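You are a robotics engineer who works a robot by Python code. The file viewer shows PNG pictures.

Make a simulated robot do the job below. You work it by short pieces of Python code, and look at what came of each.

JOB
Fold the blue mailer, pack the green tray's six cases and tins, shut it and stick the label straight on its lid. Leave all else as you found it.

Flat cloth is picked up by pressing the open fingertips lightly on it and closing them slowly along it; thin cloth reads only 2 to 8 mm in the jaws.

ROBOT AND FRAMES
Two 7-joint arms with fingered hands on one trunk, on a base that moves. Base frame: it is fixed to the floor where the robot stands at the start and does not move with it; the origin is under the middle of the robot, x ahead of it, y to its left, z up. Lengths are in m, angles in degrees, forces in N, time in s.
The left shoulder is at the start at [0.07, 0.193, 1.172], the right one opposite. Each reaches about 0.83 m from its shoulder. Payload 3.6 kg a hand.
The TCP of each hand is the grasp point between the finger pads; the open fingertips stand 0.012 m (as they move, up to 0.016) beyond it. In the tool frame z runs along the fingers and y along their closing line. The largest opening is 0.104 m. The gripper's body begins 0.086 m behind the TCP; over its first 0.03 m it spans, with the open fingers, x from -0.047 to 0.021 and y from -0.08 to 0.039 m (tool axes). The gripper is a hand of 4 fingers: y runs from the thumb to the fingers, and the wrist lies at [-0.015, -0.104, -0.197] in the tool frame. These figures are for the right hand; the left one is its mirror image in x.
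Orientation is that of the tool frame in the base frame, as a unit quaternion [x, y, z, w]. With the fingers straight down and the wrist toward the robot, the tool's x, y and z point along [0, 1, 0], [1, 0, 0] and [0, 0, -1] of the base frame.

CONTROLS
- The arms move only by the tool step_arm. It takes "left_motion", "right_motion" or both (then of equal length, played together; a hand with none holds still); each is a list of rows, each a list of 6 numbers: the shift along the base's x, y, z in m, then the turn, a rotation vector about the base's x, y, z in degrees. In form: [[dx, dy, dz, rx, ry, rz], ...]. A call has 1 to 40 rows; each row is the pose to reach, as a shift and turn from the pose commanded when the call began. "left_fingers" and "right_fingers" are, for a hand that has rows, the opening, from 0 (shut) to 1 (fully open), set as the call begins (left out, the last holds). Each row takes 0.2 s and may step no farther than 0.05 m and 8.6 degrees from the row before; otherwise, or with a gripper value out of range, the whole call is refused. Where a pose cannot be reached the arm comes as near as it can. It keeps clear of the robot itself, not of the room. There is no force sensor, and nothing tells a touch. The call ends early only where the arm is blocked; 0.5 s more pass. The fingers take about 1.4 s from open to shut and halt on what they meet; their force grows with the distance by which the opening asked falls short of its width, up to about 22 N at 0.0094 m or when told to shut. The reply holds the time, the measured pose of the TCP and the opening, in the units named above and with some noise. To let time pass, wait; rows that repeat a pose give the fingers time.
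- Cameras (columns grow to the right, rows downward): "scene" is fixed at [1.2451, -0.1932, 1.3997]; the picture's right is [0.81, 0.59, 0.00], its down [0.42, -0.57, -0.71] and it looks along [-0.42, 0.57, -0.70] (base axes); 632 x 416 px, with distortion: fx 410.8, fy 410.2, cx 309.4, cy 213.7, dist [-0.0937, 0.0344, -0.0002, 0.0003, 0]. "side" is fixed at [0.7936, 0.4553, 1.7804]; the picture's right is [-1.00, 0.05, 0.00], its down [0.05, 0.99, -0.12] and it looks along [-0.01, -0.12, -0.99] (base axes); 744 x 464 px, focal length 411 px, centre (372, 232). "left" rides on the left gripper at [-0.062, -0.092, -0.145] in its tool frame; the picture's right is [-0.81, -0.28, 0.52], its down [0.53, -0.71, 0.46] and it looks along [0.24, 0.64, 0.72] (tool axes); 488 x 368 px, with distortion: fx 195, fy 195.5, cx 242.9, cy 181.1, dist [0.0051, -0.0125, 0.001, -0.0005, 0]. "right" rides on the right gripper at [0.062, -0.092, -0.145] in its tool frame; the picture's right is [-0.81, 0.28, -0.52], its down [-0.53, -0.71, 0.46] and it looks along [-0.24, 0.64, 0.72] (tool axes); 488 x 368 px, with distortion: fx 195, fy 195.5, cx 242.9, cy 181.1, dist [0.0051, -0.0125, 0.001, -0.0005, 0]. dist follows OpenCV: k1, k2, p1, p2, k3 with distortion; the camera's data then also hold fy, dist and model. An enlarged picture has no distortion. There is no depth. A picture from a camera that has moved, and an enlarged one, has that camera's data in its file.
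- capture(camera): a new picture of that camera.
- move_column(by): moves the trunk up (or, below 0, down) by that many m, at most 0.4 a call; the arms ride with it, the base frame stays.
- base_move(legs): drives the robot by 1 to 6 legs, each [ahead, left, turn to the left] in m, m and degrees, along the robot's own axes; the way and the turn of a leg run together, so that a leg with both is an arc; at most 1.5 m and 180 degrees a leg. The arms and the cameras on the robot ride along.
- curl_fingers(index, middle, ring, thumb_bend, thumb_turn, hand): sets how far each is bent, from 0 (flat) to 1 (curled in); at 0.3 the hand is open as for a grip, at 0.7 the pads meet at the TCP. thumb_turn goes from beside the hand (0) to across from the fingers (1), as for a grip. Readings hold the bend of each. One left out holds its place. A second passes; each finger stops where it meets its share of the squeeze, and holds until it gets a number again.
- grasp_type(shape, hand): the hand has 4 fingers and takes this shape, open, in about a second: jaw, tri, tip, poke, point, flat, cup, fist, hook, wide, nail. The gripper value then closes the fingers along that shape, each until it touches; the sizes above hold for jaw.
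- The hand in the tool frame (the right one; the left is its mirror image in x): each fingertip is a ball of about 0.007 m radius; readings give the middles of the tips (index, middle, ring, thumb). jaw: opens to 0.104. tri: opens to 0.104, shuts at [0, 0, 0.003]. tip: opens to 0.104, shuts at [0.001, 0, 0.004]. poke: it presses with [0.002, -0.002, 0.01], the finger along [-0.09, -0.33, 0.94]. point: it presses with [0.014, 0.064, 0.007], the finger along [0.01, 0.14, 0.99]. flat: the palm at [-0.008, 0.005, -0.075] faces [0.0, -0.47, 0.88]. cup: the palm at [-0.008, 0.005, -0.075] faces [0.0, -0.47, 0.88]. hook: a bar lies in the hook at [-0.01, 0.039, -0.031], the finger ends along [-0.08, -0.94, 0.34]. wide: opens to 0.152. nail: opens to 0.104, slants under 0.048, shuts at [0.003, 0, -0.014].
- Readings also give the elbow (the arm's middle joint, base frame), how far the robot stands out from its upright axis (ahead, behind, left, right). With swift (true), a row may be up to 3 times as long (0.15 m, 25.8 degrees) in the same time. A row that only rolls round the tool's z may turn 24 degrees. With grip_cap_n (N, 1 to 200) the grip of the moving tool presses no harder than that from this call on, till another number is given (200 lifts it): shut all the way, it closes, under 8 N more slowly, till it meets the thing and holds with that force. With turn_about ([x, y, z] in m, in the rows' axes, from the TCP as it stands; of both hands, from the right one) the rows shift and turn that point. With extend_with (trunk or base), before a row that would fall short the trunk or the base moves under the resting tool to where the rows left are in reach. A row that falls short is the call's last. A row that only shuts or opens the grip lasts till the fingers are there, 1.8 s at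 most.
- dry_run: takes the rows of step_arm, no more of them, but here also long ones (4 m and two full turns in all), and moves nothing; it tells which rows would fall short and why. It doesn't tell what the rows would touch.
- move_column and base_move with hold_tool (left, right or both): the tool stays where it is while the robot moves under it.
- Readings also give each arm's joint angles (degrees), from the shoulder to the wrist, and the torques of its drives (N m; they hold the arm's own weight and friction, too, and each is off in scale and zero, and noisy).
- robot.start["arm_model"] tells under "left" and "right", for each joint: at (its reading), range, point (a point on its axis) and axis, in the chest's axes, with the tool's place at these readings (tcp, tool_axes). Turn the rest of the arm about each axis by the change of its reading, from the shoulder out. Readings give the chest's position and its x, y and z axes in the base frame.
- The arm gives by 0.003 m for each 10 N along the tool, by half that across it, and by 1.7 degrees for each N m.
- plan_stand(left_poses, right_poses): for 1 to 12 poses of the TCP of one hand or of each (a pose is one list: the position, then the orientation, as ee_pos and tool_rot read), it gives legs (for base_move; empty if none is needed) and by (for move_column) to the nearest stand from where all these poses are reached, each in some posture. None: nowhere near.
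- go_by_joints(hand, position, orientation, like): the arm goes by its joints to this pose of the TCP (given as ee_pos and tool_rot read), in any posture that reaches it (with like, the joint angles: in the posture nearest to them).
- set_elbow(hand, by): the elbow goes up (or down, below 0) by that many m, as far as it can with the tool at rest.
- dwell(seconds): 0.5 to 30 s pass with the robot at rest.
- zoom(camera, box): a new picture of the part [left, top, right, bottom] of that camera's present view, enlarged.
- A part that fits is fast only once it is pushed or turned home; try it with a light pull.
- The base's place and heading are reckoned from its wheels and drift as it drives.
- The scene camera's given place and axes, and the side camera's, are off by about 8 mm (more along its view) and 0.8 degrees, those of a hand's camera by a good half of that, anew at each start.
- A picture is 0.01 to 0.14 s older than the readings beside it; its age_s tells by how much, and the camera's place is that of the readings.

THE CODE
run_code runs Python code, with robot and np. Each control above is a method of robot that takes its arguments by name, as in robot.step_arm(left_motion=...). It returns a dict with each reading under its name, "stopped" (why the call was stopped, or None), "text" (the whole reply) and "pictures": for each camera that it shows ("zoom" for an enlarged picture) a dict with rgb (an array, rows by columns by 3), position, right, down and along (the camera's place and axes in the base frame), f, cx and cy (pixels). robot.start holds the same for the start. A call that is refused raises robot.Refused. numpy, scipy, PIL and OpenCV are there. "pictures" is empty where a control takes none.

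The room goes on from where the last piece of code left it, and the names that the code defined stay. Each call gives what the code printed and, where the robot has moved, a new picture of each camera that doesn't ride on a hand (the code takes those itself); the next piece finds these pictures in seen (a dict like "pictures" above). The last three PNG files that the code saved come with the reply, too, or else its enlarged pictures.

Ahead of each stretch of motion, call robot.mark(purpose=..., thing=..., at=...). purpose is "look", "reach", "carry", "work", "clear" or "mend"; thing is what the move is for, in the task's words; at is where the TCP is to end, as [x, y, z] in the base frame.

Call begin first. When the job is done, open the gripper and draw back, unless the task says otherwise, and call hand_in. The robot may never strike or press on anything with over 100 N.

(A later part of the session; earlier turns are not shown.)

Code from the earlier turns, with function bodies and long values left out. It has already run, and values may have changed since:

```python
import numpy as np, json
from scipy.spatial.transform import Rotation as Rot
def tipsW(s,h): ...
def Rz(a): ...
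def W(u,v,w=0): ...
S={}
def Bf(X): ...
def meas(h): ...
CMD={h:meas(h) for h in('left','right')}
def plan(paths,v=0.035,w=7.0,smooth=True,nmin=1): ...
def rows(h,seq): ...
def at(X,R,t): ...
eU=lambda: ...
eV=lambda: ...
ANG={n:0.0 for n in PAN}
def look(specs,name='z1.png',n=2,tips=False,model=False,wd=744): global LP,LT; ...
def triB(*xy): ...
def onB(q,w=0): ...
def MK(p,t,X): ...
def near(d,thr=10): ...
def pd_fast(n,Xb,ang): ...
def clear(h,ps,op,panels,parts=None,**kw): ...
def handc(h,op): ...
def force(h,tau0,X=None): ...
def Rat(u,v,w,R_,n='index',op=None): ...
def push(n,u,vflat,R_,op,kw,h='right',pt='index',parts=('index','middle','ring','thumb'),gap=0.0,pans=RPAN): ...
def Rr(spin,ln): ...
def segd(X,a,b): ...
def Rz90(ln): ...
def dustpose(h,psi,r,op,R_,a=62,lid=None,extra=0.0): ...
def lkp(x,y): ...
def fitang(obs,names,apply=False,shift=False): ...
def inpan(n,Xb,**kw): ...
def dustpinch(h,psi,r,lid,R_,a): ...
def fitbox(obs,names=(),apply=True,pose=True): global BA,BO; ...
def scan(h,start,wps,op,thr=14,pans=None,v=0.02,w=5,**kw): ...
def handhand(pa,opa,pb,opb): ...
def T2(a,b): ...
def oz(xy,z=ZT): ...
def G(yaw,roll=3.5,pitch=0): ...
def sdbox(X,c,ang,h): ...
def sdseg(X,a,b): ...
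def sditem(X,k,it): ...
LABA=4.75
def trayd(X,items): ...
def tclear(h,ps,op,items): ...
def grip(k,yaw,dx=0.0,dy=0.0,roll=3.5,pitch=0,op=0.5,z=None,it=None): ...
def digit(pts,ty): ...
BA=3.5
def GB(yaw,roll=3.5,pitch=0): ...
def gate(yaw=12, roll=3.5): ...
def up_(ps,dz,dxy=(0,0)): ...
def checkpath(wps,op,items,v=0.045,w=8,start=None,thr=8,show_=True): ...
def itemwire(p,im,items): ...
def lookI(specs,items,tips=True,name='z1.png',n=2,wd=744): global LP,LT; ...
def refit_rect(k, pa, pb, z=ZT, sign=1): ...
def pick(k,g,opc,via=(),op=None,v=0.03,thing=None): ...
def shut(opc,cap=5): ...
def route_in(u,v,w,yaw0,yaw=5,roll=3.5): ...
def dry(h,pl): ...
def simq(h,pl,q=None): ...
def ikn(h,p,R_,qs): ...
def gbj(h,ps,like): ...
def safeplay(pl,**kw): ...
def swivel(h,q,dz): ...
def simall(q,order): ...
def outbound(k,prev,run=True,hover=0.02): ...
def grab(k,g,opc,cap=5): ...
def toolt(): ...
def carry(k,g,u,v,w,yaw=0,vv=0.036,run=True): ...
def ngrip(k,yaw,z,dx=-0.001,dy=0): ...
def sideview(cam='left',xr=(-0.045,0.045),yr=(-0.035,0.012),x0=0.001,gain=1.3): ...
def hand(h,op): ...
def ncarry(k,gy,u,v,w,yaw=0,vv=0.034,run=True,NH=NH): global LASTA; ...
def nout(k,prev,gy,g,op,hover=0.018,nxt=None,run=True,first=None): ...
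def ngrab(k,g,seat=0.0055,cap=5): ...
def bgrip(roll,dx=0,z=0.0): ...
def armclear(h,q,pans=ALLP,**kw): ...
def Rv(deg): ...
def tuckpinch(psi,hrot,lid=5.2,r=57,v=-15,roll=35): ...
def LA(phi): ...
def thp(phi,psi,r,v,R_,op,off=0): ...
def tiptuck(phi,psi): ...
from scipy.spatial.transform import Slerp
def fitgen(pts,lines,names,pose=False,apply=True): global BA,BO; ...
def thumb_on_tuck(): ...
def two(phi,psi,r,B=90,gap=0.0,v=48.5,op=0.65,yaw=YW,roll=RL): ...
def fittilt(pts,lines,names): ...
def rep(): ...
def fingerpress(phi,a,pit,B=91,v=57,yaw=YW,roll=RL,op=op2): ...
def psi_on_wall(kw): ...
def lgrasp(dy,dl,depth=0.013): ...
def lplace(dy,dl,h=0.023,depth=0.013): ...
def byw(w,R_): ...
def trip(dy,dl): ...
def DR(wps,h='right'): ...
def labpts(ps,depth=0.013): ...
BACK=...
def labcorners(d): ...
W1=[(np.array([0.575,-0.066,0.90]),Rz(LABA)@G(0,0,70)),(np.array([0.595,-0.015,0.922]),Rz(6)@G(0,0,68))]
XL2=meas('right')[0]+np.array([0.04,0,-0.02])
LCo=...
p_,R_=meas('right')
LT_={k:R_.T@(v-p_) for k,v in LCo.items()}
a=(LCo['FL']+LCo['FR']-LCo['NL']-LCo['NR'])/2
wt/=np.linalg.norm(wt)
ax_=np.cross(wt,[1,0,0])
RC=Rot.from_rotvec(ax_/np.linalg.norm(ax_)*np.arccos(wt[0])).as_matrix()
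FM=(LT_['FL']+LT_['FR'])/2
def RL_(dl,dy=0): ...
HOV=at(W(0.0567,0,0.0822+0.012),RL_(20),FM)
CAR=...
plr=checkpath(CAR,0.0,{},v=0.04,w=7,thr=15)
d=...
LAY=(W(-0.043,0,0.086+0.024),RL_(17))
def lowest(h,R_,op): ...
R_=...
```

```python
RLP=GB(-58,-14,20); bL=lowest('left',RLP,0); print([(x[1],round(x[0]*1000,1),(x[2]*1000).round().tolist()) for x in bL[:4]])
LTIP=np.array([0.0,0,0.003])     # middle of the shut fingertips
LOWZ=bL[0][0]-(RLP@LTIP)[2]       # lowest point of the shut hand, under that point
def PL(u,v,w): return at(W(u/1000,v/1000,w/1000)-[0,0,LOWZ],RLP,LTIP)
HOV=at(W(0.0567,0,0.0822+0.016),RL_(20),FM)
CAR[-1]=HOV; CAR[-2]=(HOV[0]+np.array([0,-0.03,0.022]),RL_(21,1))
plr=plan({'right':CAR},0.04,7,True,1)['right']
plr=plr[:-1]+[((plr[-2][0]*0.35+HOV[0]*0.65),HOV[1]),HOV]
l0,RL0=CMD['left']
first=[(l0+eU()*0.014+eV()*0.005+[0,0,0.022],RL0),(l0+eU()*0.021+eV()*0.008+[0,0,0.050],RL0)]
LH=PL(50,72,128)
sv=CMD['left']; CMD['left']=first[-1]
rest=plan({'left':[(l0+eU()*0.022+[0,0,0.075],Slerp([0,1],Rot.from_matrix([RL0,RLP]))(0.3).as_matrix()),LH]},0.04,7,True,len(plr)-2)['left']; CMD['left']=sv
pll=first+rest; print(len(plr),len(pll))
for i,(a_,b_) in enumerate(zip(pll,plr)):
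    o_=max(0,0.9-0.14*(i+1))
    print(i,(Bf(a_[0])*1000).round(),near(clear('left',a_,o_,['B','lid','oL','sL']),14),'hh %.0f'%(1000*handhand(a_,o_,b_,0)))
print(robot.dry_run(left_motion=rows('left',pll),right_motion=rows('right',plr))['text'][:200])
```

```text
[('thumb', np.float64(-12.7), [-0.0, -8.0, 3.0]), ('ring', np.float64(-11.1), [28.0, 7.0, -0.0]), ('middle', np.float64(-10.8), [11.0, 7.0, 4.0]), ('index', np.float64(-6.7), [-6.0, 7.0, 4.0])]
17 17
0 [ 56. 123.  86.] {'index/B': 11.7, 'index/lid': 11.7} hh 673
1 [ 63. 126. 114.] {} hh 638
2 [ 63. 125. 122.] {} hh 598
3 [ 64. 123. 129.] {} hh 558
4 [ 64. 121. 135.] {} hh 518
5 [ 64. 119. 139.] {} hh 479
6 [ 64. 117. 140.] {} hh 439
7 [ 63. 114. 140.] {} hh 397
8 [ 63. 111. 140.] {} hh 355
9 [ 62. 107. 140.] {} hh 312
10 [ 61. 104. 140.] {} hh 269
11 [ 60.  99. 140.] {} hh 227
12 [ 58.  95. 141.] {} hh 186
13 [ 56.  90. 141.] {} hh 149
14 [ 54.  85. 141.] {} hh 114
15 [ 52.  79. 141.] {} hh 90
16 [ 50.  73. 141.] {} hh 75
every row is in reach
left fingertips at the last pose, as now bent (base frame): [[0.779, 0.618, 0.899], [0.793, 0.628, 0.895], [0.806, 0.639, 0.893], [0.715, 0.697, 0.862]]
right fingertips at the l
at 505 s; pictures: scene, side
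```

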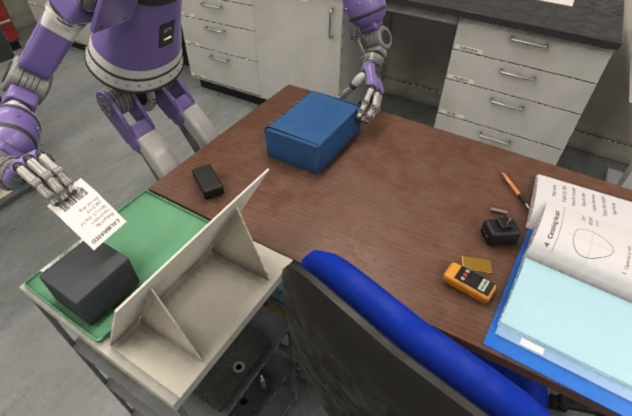

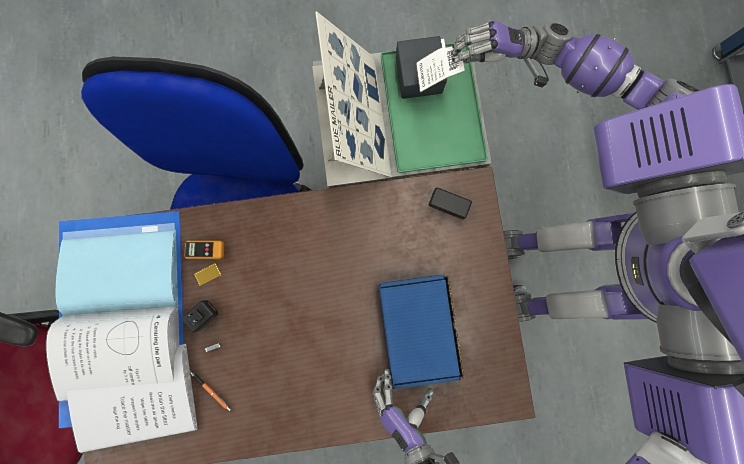

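```python
LH=PL(54,96,130)
sv=CMD['left']; CMD['left']=first[-1]
rest=plan({'left':[(l0+eU()*0.022+eV()*0.004+[0,0,0.075],Slerp([0,1],Rot.from_matrix([RL0,RLP]))(0.3).as_matrix()),LH]},0.04,7,True,len(plr)-2)['left']; CMD['left']=sv
pll=first+rest
print([near(clear('left',a_,0.9,['B','lid','oL','sL']),14) for a_ in pll], min(handhand(a_,0.9,b_,0) for a_,b_ in zip(pll,plr)))
MK('carry','label',HOV)
r=safeplay({'left':pll,'right':plr},quiet=True)
print(S['right_fingertips'],(Bf(meas('right')[0])*1000).round(1),(Bf(HOV[0])*1000).round(1),S['right_joint angles'],S['left_joint angles'])
X=W(0.005,0,0.11)
look([('scene',X,5),('side',X,4.5),('left',X,1.6),('right',X,1.8)],tips=True,model=False)
```

```text
[{}, {}, {}, {}, {}, {}, {}, {}, {}, {}, {}, {}, {}, {}, {}, {}, {}] 0.09404104481753098
[[0.0067, 0.0059, 0.0027], [-0.0108, 0.0049, 0.0037], [-0.0269, 0.0, -0.0008], [0.0007, -0.0047, 0.0023]] [-23.9   3.6 160.1] [-25.9   4.2 159.1] [21.8, 2.5, -56.8, 104.1, -108.4, -49.3, 84.1] [-38.5, 127.9, 24.9, 95.8, 28.4, 31.7, 69.5]
at 509 s; pictures: scene, side, z1.png
```

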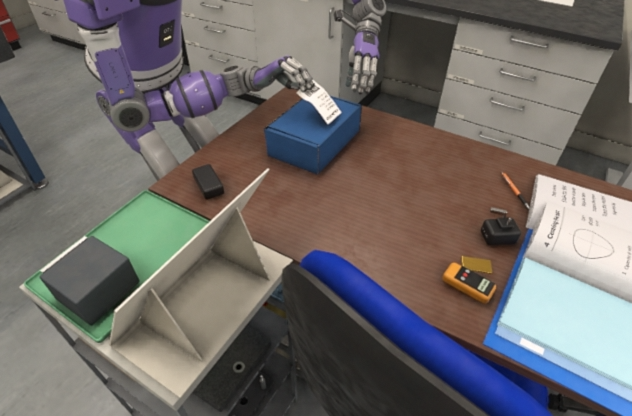

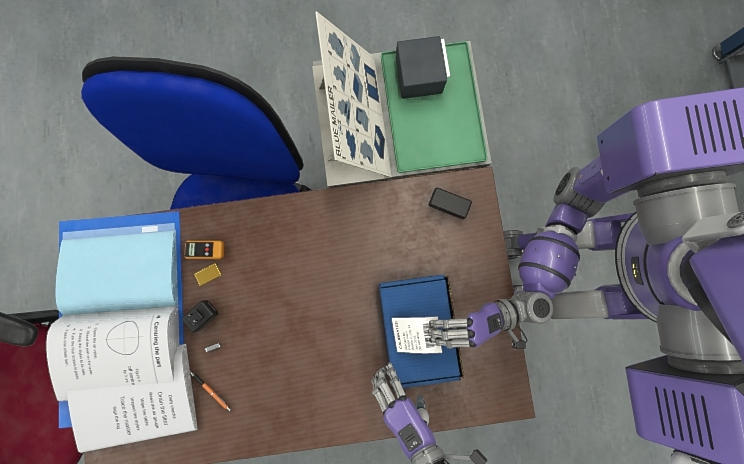

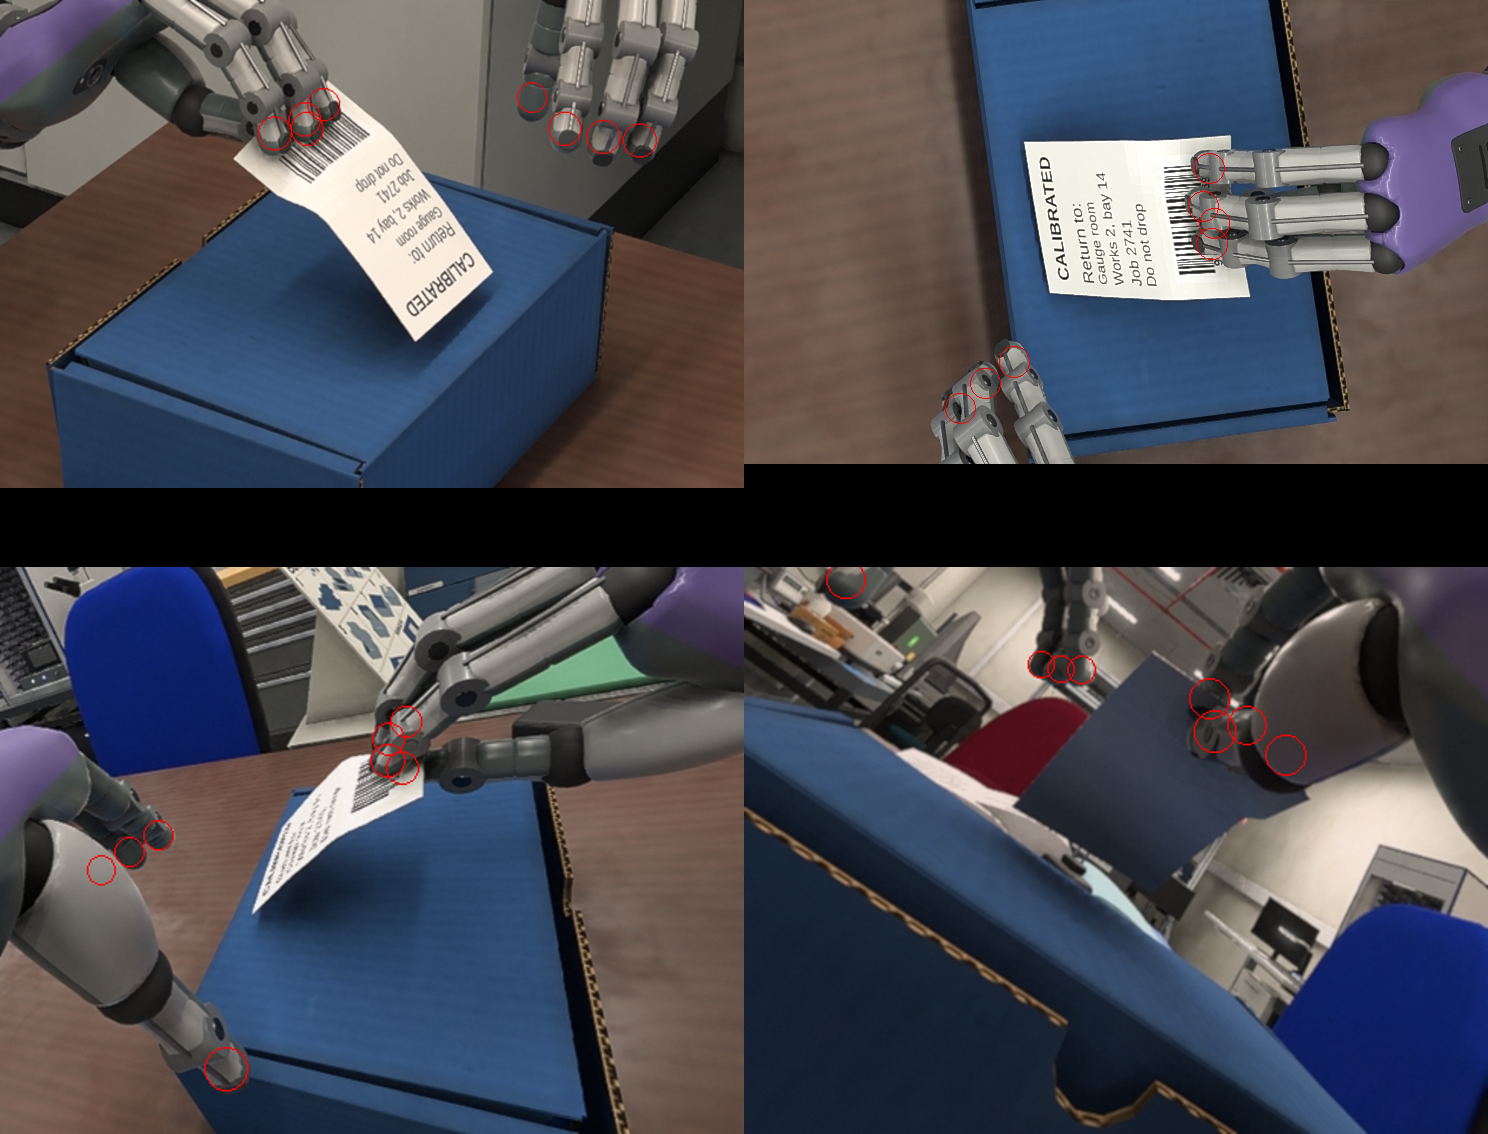

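```python
LCo=labcorners({'NL':[(332,81),(1249,297),(423,797),(1153,652)],'NR':[(234,158),(1230,136),(1309,800)],'FL':[(492,273),(1051,293),(253,913),(1015,807)],'FR':[(415,340),(1025,142),(285,822),(1156,894)]})
print('fixed cameras only')
LC2=labcorners({'NL':[(332,81),(1249,297)],'NR':[(234,158),(1230,136)],'FL':[(492,273),(1051,293)],'FR':[(415,340),(1025,142)]})
look([('side',W(0.0,0,0.082),3.6),('scene',W(0.0,0,0.082),4.5)],name='z2.png',wd=900)
```

```text
NL [0.6701 0.6189 0.9022] [1.5 0.6 1.3 0.5] tool [34.5  2.3 -9.1] box [-33.1  38.1 160.3]
NR [0.6726 0.5466 0.8959] [0.7 1.1 1.5] tool [-35.9 -15.7  -9.4] box [-36.6 -34.1 154. ]
FL [0.7583 0.6237 0.8348] [1.1 0.3 0.7 0.9] tool [ 38.  -30.9  96.9] box [55.2 35.5 92.9]
FR [0.7669 0.5482 0.8411] [1.1 0.6 2.6 1.5] tool [-38.  -35.8  97.7] box [ 57.5 -40.4  99.2]
fixed cameras only
NL [0.6706 0.619  0.9021] [1. 1.] tool [34.4  2.4 -8.5] box [-32.6  38.1 160.2]
NR [0.6728 0.5454 0.8969] [0. 0.] tool [-37.2 -14.9  -9.7] box [-36.5 -35.3 155. ]
FL [0.7581 0.6242 0.8333] [0.1 0.1] tool [ 38.8 -32.3  97.3] box [55.1 36.1 91.4]
FR [0.767  0.5489 0.8397] [0. 0.] tool [-37.1 -37.   98.4] box [ 57.7 -39.7  97.8]
at 509 s; pictures: z2.png
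```

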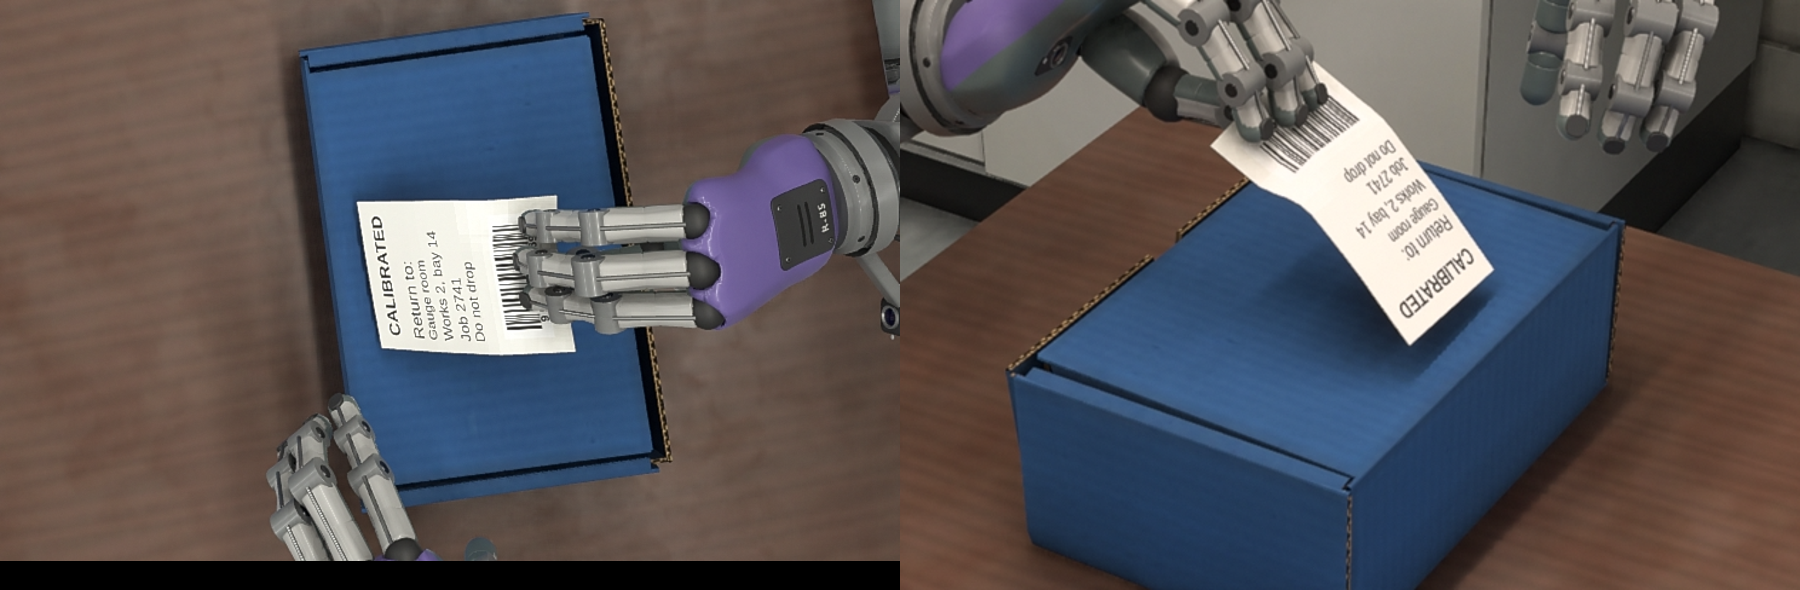

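```python
a=onB((590,38),86.5); b=onB((650,452),86.5); c=onB((311,73),81.7); d=onB((410,487),82.3)
print(a,b,c,d)
print('front edge yaw',np.degrees(np.arctan2(-(b-a)[0],(b-a)[1])),'right edge',np.degrees(np.arctan2((c-a)[1],(c-a)[0])),'left edge',np.degrees(np.arctan2((d-b)[1],(d-b)[0])))
print(triB((590,38),(1037,356)),triB((311,73),(1353,478)))
LC3=labcorners({'NL':[(576,351),(1318,68)],'NR':[(556,195),(1211,146)],'FL':[(380,349),(1494,269)],'FR':[(357,202),(1410,345)],'MR':[(458,201),(1307,210)],'ML':[(470,354),(1398,126)]})
```

```text
[ -75.7 -106.4   86.5] [-73.8 106.5  86.5] [  72.5 -107.8   81.7] [ 50.8 108.6  82.3]
front edge yaw -0.5113155994661717 right edge -0.5412395772177381 left edge 0.9655677874009138
(array([ -76.1, -106.4,   84.1]), array([0., 0.])) (array([  72.5, -107.8,   80.1]), array([0., 0.]))
NL [0.6698 0.6193 0.8988] [1.4 1.4] tool [35.4 -0.8 -8.1] box [-33.3  38.5 156.9]
NR [0.673  0.5449 0.8969] [0.1 0.1] tool [-37.7 -15.   -9.6] box [-36.4 -35.8 155. ]
FL [0.7593 0.624  0.8347] [0.4 0.4] tool [ 38.2 -30.6  97.9] box [56.2 35.8 92.8]
FR [0.7675 0.549  0.8394] [0. 0.] tool [-37.1 -37.1  98.9] box [ 58.2 -39.7  97.5]
MR [0.7191 0.5465 0.8835] [0.3 0.3] tool [-39.9 -12.2  38.3] box [  9.7 -38.1 141.6]
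ML [0.7162 0.6178 0.8881] [2.8 2.8] tool [29.7  3.9 38.9] box [ 12.7  33.2 146.2]
at 509 s; pictures: none, as the robot has not moved
```

```python
pm,Rm=meas('right'); pc,Rc=CMD['right']
Rn=Rz(1.7)@Rc
farmid=(LC3['FL']+LC3['FR']+LC2['FL']+LC2['FR'])/4; nearmid=(LC3['NL']+LC3['NR']+LC2['NL']+LC2['NR'])/4
vn=(Bf(pm+Rz(1.7)@(nearmid-pm))-Bf(pm))[1]; vf=(Bf(pm+Rz(1.7)@(farmid-pm))-Bf(pm))[1]; print(vn*1000,vf*1000,np.linalg.norm(farmid-pm))
vT=0.0003-(vn+vf)/2
Lc=np.linalg.norm(farmid-pm); seqR=[]
for w_ in (154,147.5,140,132,124,117,112,110.5):
    dw=min(w_-82.5,65)/1000; D=np.sqrt(Lc**2-dw**2)
    seqR.append((W(0.0557-D-0.001,vT,w_/1000-0.0005),Rn))
seqL=plan({'left':[PL(46,50,122),PL(38,4,104)]},0.04,7,True,len(seqR))['left']
for i,(a_,b_) in enumerate(zip(seqL,seqR)):
    o_=max(0,0.9-0.13*(i+1))
    print((Bf(b_[0])*1000).round(1),near(clear('right',b_,0,['lid','F','T']),10),(Bf(a_[0])*1000).round(),near(clear('left',a_,o_,['lid','sL']),14),'hh %.0f'%(1000*handhand(a_,o_,b_,0)))
print(robot.dry_run(left_motion=rows('left',seqL),right_motion=rows('right',seqR))['text'][:60])
```

```text
-2.5675212545935535 -3.084639473464409 0.1039355151906231
[-26.4   3.1 153.5] {} [ 52.  85. 141.] {} hh 87
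[-26.4   3.1 147. ] {} [ 50.  73. 140.] {} hh 79
[-31.9   3.1 139.5] {} [ 48.  62. 137.] {} hh 77
[-36.7   3.1 131.5] {} [ 46.  50. 134.] {} hh 72
[-40.6   3.1 123.5] {} [ 44.  38. 131.] {} hh 65
[-43.3   3.1 116.5] {} [ 42.  27. 127.] {} hh 62
[-45.    3.1 111.5] {'thumb/lid': 6.9, 'thumb/T': 7.6} [ 40.  16. 122.] {} hh 60
[-45.4   3.1 110. ] {'thumb/lid': 5.3, 'thumb/T': 6.1} [ 38.   5. 117.] {} hh 56
every row is in reach
left fingertips at the last pose, as n
at 509 s; pictures: scene, side
```

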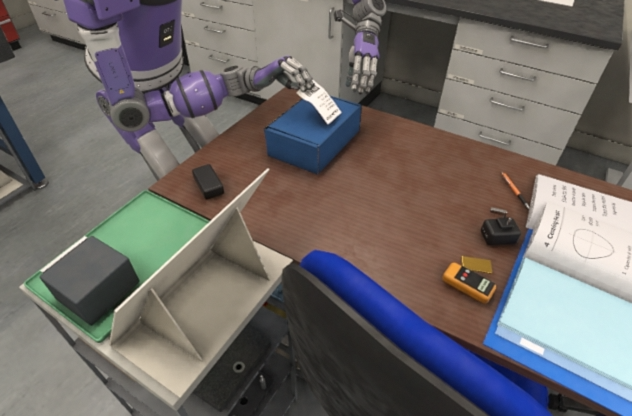

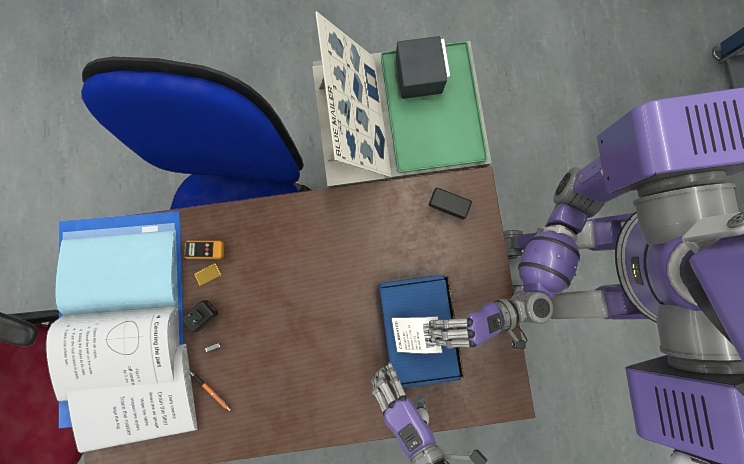

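```python
MK('carry','label',seqR[-1])
r=safeplay({'left':seqL,'right':seqR},lf=0.0,quiet=True)
print(S['right_fingertips'],S['left_opening'],(Bf(meas('right')[0])*1000).round(1),(Bf(meas('left')[0])*1000).round(1))
tau0L=list(S['left_joint torques'])
X=W(0.005,0,0.09)
look([('scene',X,6),('side',X,5.5),('left',X,2),('right',X,1.8)],tips=False,model=False)
```

```text
[[0.0067, 0.0059, 0.0027], [-0.0108, 0.0049, 0.0037], [-0.0266, -0.0009, 0.0003], [0.0011, -0.0041, 0.0021]] 0.0508 [-44.6   3.6 108.8] [ 37.4   5.3 118.9]
at 513 s; pictures: scene, side, z1.png
```

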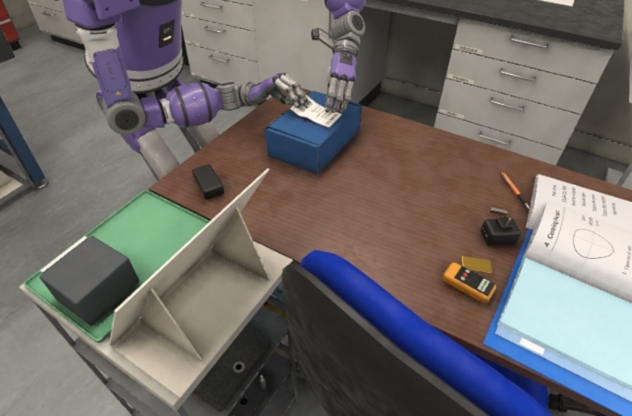

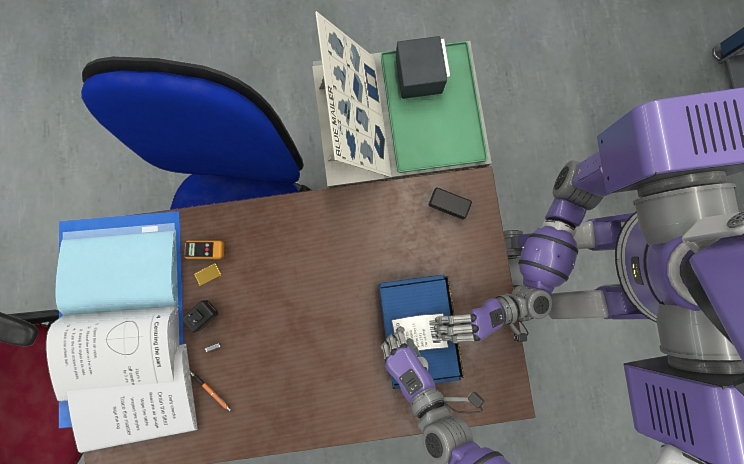

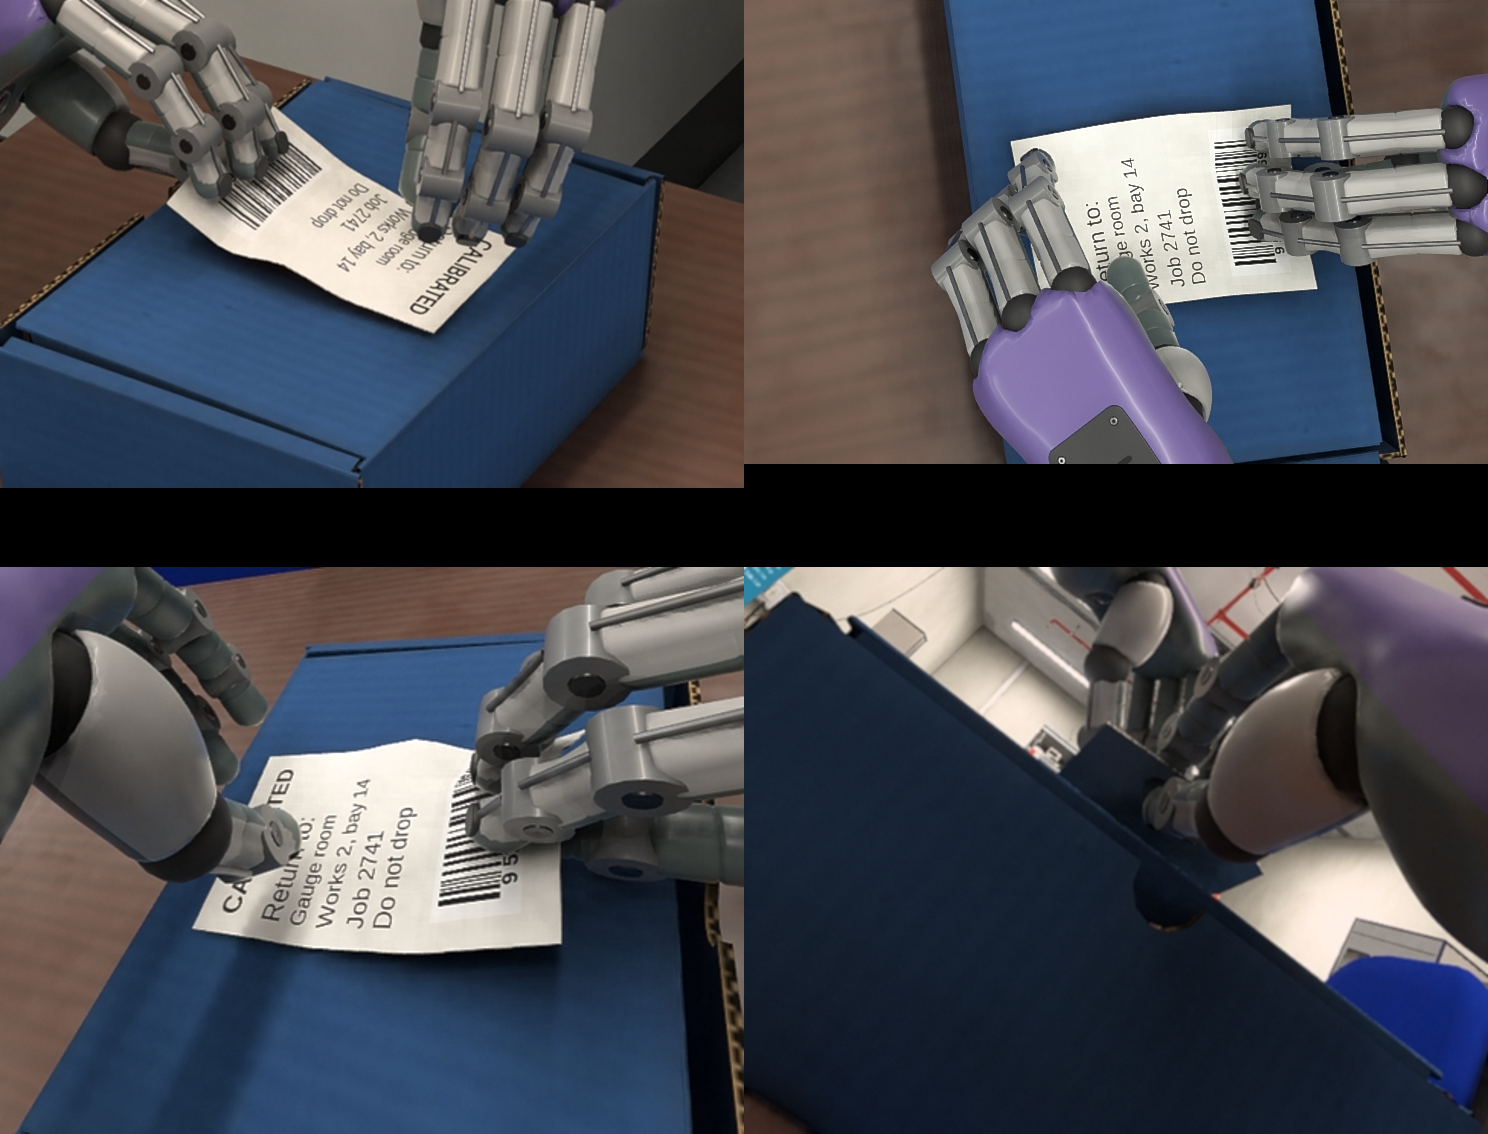

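```python
LC4=labcorners({'NL':[(272,106),(1317,290),(561,944)],'NR':[(168,204),(1291,105)],'FR':[(434,334),(1011,141),(269,757)],'FR2':[(434,334),(1011,141)]})
print('left cam on lid',onB((192,930),82.5),onB((269,757),82.5),'lid edge',onB((307,650),81.5),onB((25,1125),81.5))
look([('scene',X,6),('left',X,2)],tips=True,model=False)
```

```text
NL [0.6482 0.6162 0.8536] [0.8 0.9 1.6] tool [ 33.4   4.6 -10.3] box [-55.1  37.2 111.7]
NR [0.6529 0.5449 0.8455] [0.4 0.4] tool [-35.7 -14.9  -9.9] box [-56.4 -34.2 103.6]
FR [0.7667 0.5547 0.8274] [0.8 0.5 0.8] tool [-40.8   6.6 103.6] box [ 57.8 -33.9  85.5]
FR2 [0.7666 0.5555 0.8266] [0.3 0.3] tool [-40.    6.  103.9] box [ 57.9 -33.1  84.7]
left cam on lid [52.6 41.3 82.5] [ 60.  -37.5  82.5] lid edge [  73.9 -116.    81.5] [ 72.5 104.8  81.5]
at 513 s; pictures: z1.png
```

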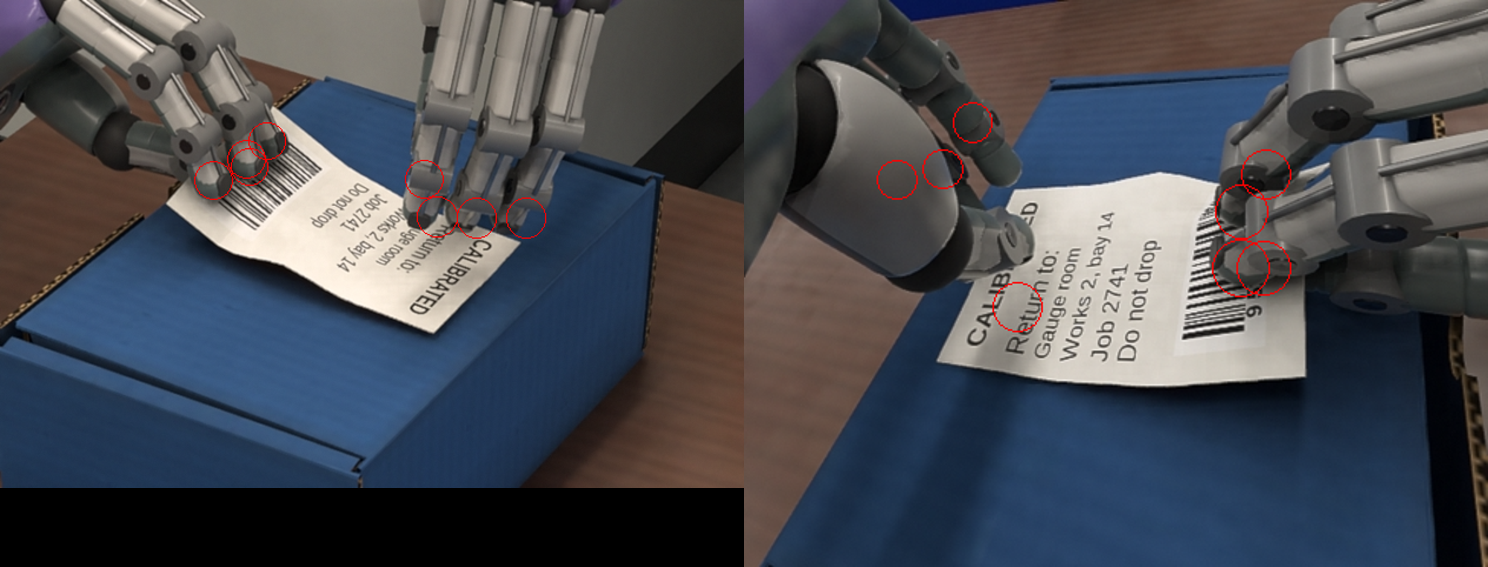

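```python
look([('scene',W(0.045,0,0.085),10),('side',W(0.02,0,0.085),7),('left',W(0.03,0.0,0.085),2.6),('scene',W(-0.02,0,0.095),10)],tips=False,model=False)
```

```text
at 513 s; pictures: z1.png
```

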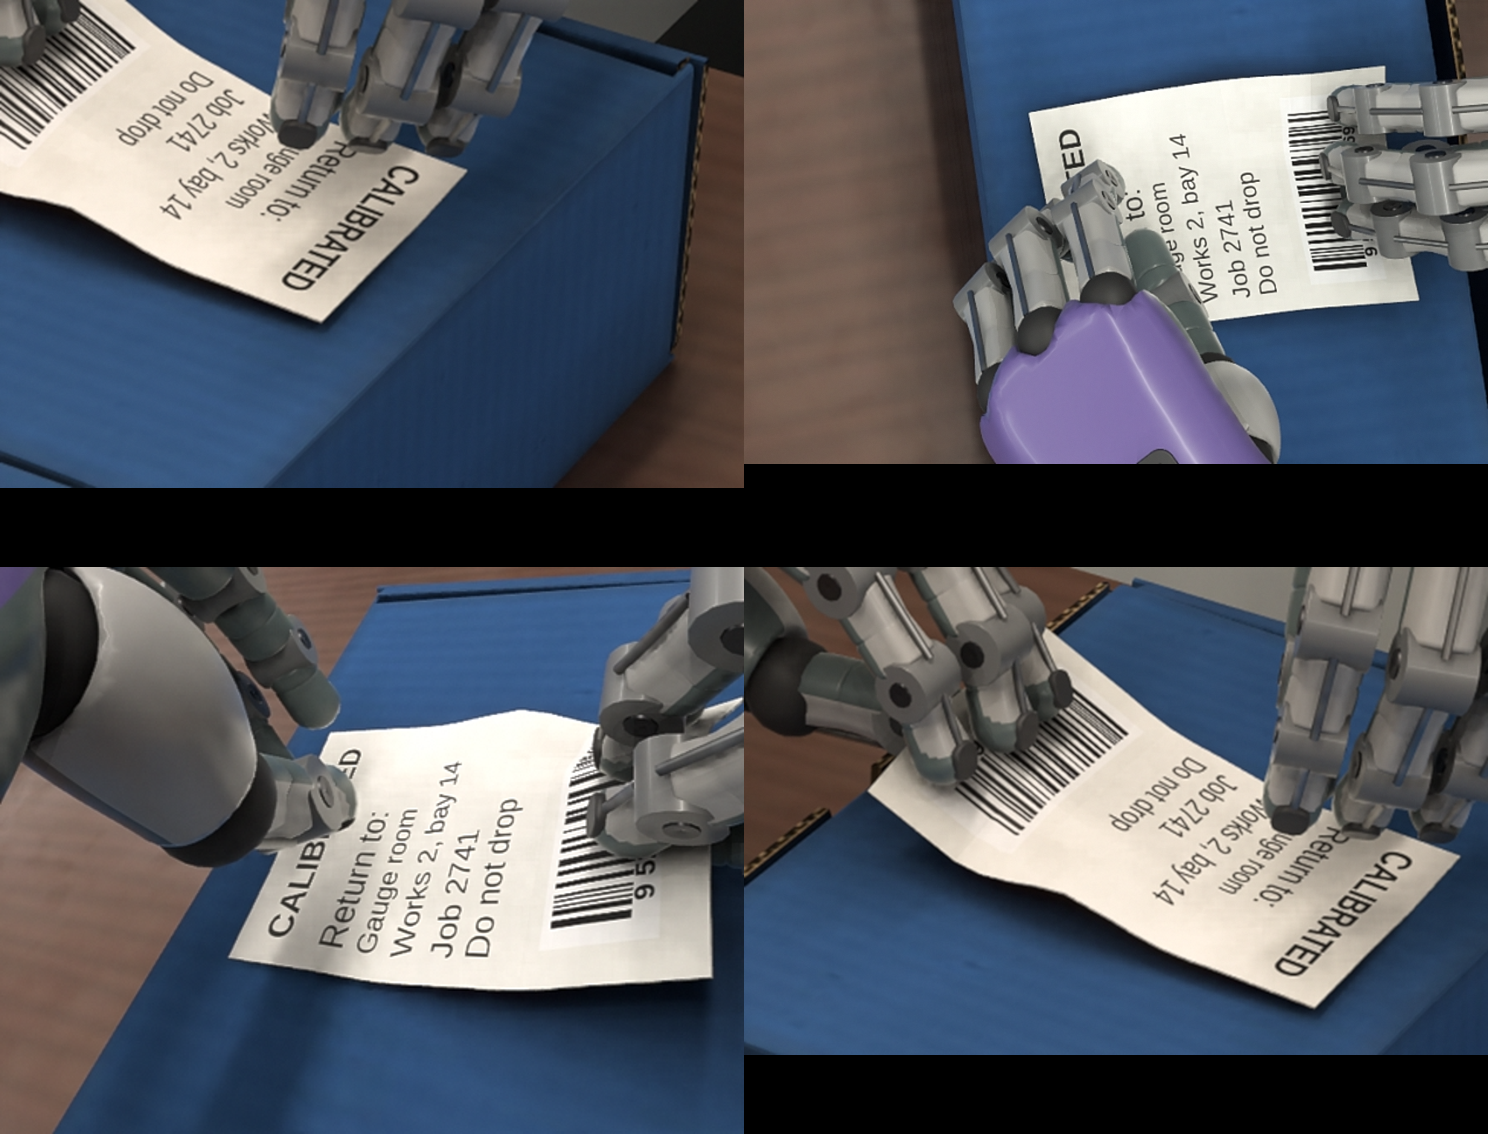

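```python
LC5=labcorners({'FL':[(467,170),(229,957)],'FR':[(322,323),(1029,112),(330,733)],'FRs':[(322,323),(1029,112)],'FRl':[(322,323),(330,733)],'NL':[(1419,300),(712,977)],'NR':[(1384,66),(869,792)],'MR':[(75,207),(1208,82),(521,710)]})
for w_ in (82.5,84.5):
    print(w_,'scene',onB((467,170),w_),onB((322,323),w_),'side',onB((1029,112),w_),onB((1044,195),w_))
print('hinge edge: scene',onB((270,482),81.5),onB((680,76),81.5),'side',onB((958,0),81.5),onB((990,240),81.5),'left',onB((378,603),81.5),onB((55,1130),81.5))
```

```text
FL [0.7559 0.6291 0.8247] [0.8 0.8] tool [ 33.9  14.7 101.4] box [53.2 41.1 82.7]
FR [0.7665 0.5547 0.8272] [0.7 0.5 1. ] tool [-40.8   6.4 103.5] box [ 57.7 -33.9  85.3]
FRs [0.7666 0.5553 0.8267] [0.2 0.2] tool [-40.1   6.  103.9] box [ 57.8 -33.3  84.7]
FRl [0.7668 0.5541 0.8272] [0.8 0.8] tool [-41.4   6.3 103.7] box [ 57.9 -34.5  85.3]
NL [0.6478 0.6159 0.8548] [1. 1.] tool [ 33.    5.5 -11.1] box [-55.6  36.9 112.9]
NR [0.6531 0.5446 0.8455] [0. 0.] tool [-36.1 -14.9  -9.7] box [-56.2 -34.6 103.6]
MR [0.7065 0.5466 0.8378] [0.3 2.4 2.6] tool [-41.1  -4.6  43. ] box [ -2.8 -37.   95.9]
82.5 scene [53.5 42.4 82.5] [ 56.4 -30.   82.5] side [ 57.6 -33.1  82.5] [56.4 -6.2 82.5]
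84.5 scene [55.  39.4 84.5] [ 57.8 -32.8  84.5] side [ 57.6 -33.4  84.5] [56.5 -6.5 84.5]
hinge edge: scene [ 76.  -87.1  81.5] [ 75.6 106.9  81.5] side [ 75.6 -71.9  81.5] [75.8  5.8 81.5] left [  71.2 -108.8   81.5] [73.7 88.3 81.5]
at 513 s; pictures: none, as the robot has not moved
```

```python
pc,Rc=CMD['right']; FLw=LC5['FL']
seq=[(FLw+Rz(a_)@(pc-FLw),Rz(a_)@Rc) for a_ in (-1.5,-3.0)]
MK('carry','label',seq[-1])
r=safeplay({'right':seq},quiet=True)
print(S['left_opening'],S['left_fingertips'],(Bf(meas('right')[0])*1000).round(1),(Bf(seq[-1][0])*1000).round(1))
look([('scene',W(0.045,0,0.085),10),('side',W(0.02,0,0.085),7),('left',W(0.03,0.0,0.085),2.6),('scene',W(-0.02,0,0.095),10)],tips=False,model=False)
```

```text
0.0 [[-0.0022, 0.0056, 0.0041], [0.0115, 0.0023, 0.0024], [0.0286, 0.0037, 0.0008], [0.0017, -0.002, 0.0015]] [-45.9   9.5 109.5] [-47.2   8.3 110. ]
at 514 s; pictures: scene, side, z1.png
```

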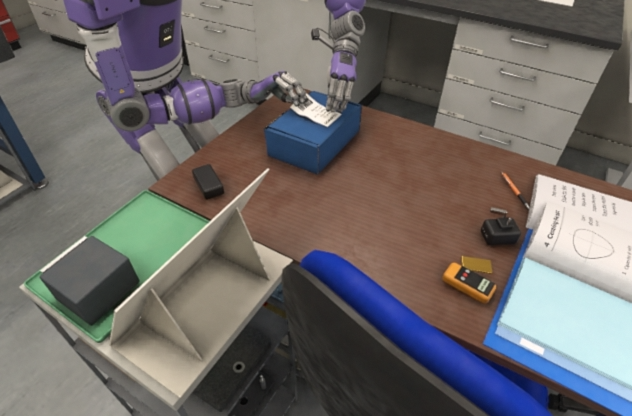

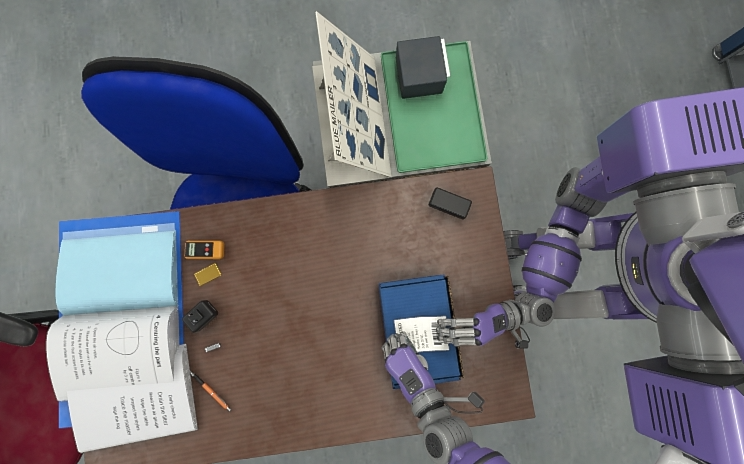

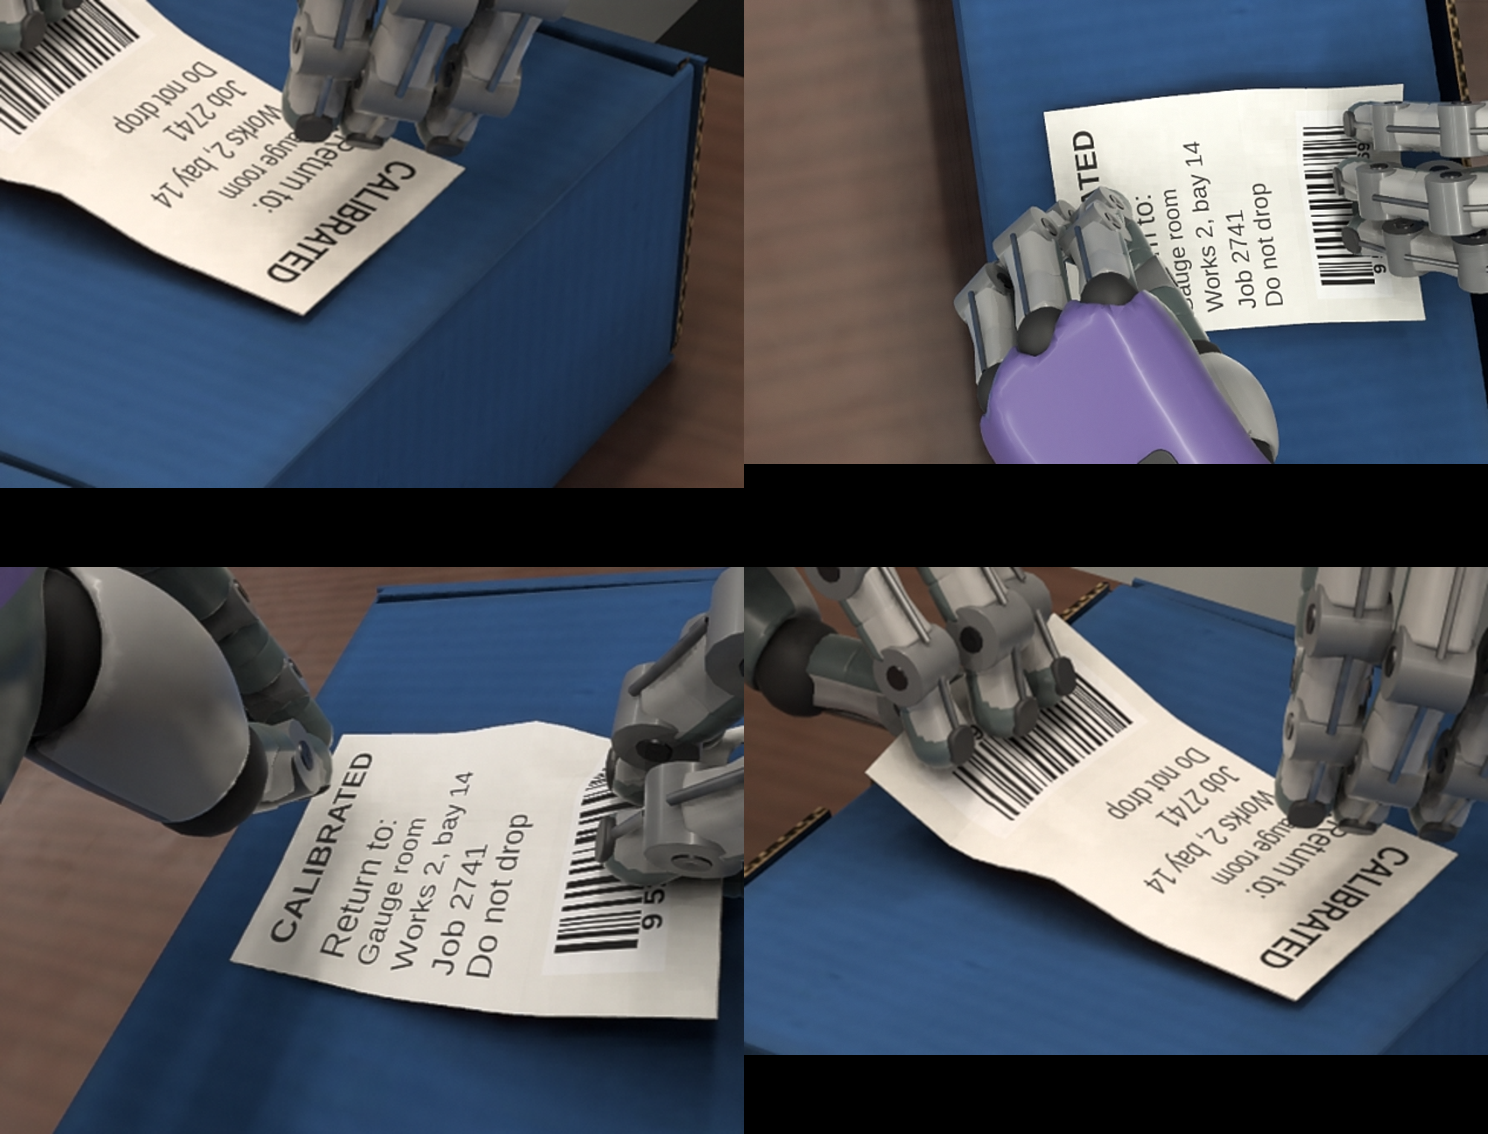

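```python
LC5=labcorners({'FL':[(465,168),(230,961)],'FR':[(303,315),(1044,111),(343,735)],'FRs':[(303,315),(1044,111)],'NL':[(1425,319),(718,1018)],'NR':[(1402,84),(865,772)],'MR':[(62,193),(1225,90),(535,722)]})
d=Bf(LC5['FL'])-Bf(LC5['FR']); print('far yaw',np.degrees(np.arctan2(-d[0],d[1])))
d=Bf(LC5['FR'])-Bf(LC5['MR']); print('right edge yaw',np.degrees(np.arctan2(d[1],d[0])))
print(onB((1044,111),84.5),onB((1056,200),84))
print((Bf(tipsW(S,'left'))*1000).round(1).tolist())
```

```text
FL [0.755  0.6298 0.8245] [0.8 0.8] tool [ 34.2  13.4 100.4] box [52.4 41.9 82.6]
FR [0.7616 0.5546 0.8273] [0.7 0.4 0.9] tool [-40.8   5.3 102.3] box [ 52.7 -33.5  85.4]
FRs [0.7617 0.5552 0.8269] [0.2 0.2] tool [-40.2   5.  102.6] box [ 52.9 -33.   85. ]
NL [0.6462 0.6218 0.8542] [1. 1.] tool [ 33.    3.7 -12.2] box [-56.7  43.  112.3]
NR [0.6477 0.5504 0.846 ] [0.1 0.1] tool [-36.3 -15.7 -11.1] box [-61.1 -28.4 104.1]
MR [0.7012 0.5497 0.8376] [0.5 2.3 2. ] tool [-41.2  -5.9  41.9] box [ -7.8 -33.5  95.7]
far yaw 0.25142324248216397
right edge yaw -0.03234875523565346
[ 52.7 -33.   84.5] [52.8 -4.3 84. ]
[[38.8, -1.6, 117.5], [48.1, 8.6, 114.4], [62.9, 17.1, 112.0], [37.6, 7.2, 116.3]]
at 514 s; pictures: none, as the robot has not moved
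```

```python
RLP2=GB(-58,-6,20); tl=np.array(S['left_fingertips'])
print('tip heights',((tl@RLP2.T)[:,2]*1000).round(1))
LT0=tl.mean(0)
def PL2(u,v,w): return at(W(u/1000,v/1000,w/1000),RLP2,LT0)
seq=[(PL2(40,6,108)[0],GB(-58,-10,20)),PL2(34,5,100),PL2(32,5,94),PL2(32,5,90.5),PL2(32,5,88)]
print([(Bf(seq[-1][0]+RLP2@t)*1000).round().tolist() for t in tl],'hh %.0f'%(1000*handhand(seq[-1],0,CMD['right'],0)))
MK('work','label',seq[-1])
tau0L=list(S['left_joint torques'])
r=safeplay({'left':seq},quiet=True)
print((Bf(tipsW(S,'left'))*1000).round(1).tolist(),(Bf(meas('left')[0])*1000).round(1),(Bf(CMD['left'][0])*1000).round(1),force('left',tau0L))
look([('scene',W(0.045,0,0.085),10),('side',W(0.02,0,0.085),7),('left',W(0.03,0.0,0.085),2.2),('scene',W(-0.02,0,0.095),10)],tips=False,model=False)
```

```text
tip heights [-1.7 -2.7 -2.5 -2.3]
[[24.0, -5.0, 89.0], [33.0, 6.0, 88.0], [48.0, 14.0, 88.0], [23.0, 4.0, 88.0]] hh 35
[[21.8, -8.0, 95.3], [33.2, 5.9, 93.0], [48.9, 14.0, 93.1], [22.9, 1.7, 94.0]] [22.8  2.  95.9] [22.2  2.4 90.3] [-3.7  3.3 -6.7]
at 515 s; pictures: scene, side, z1.png
```

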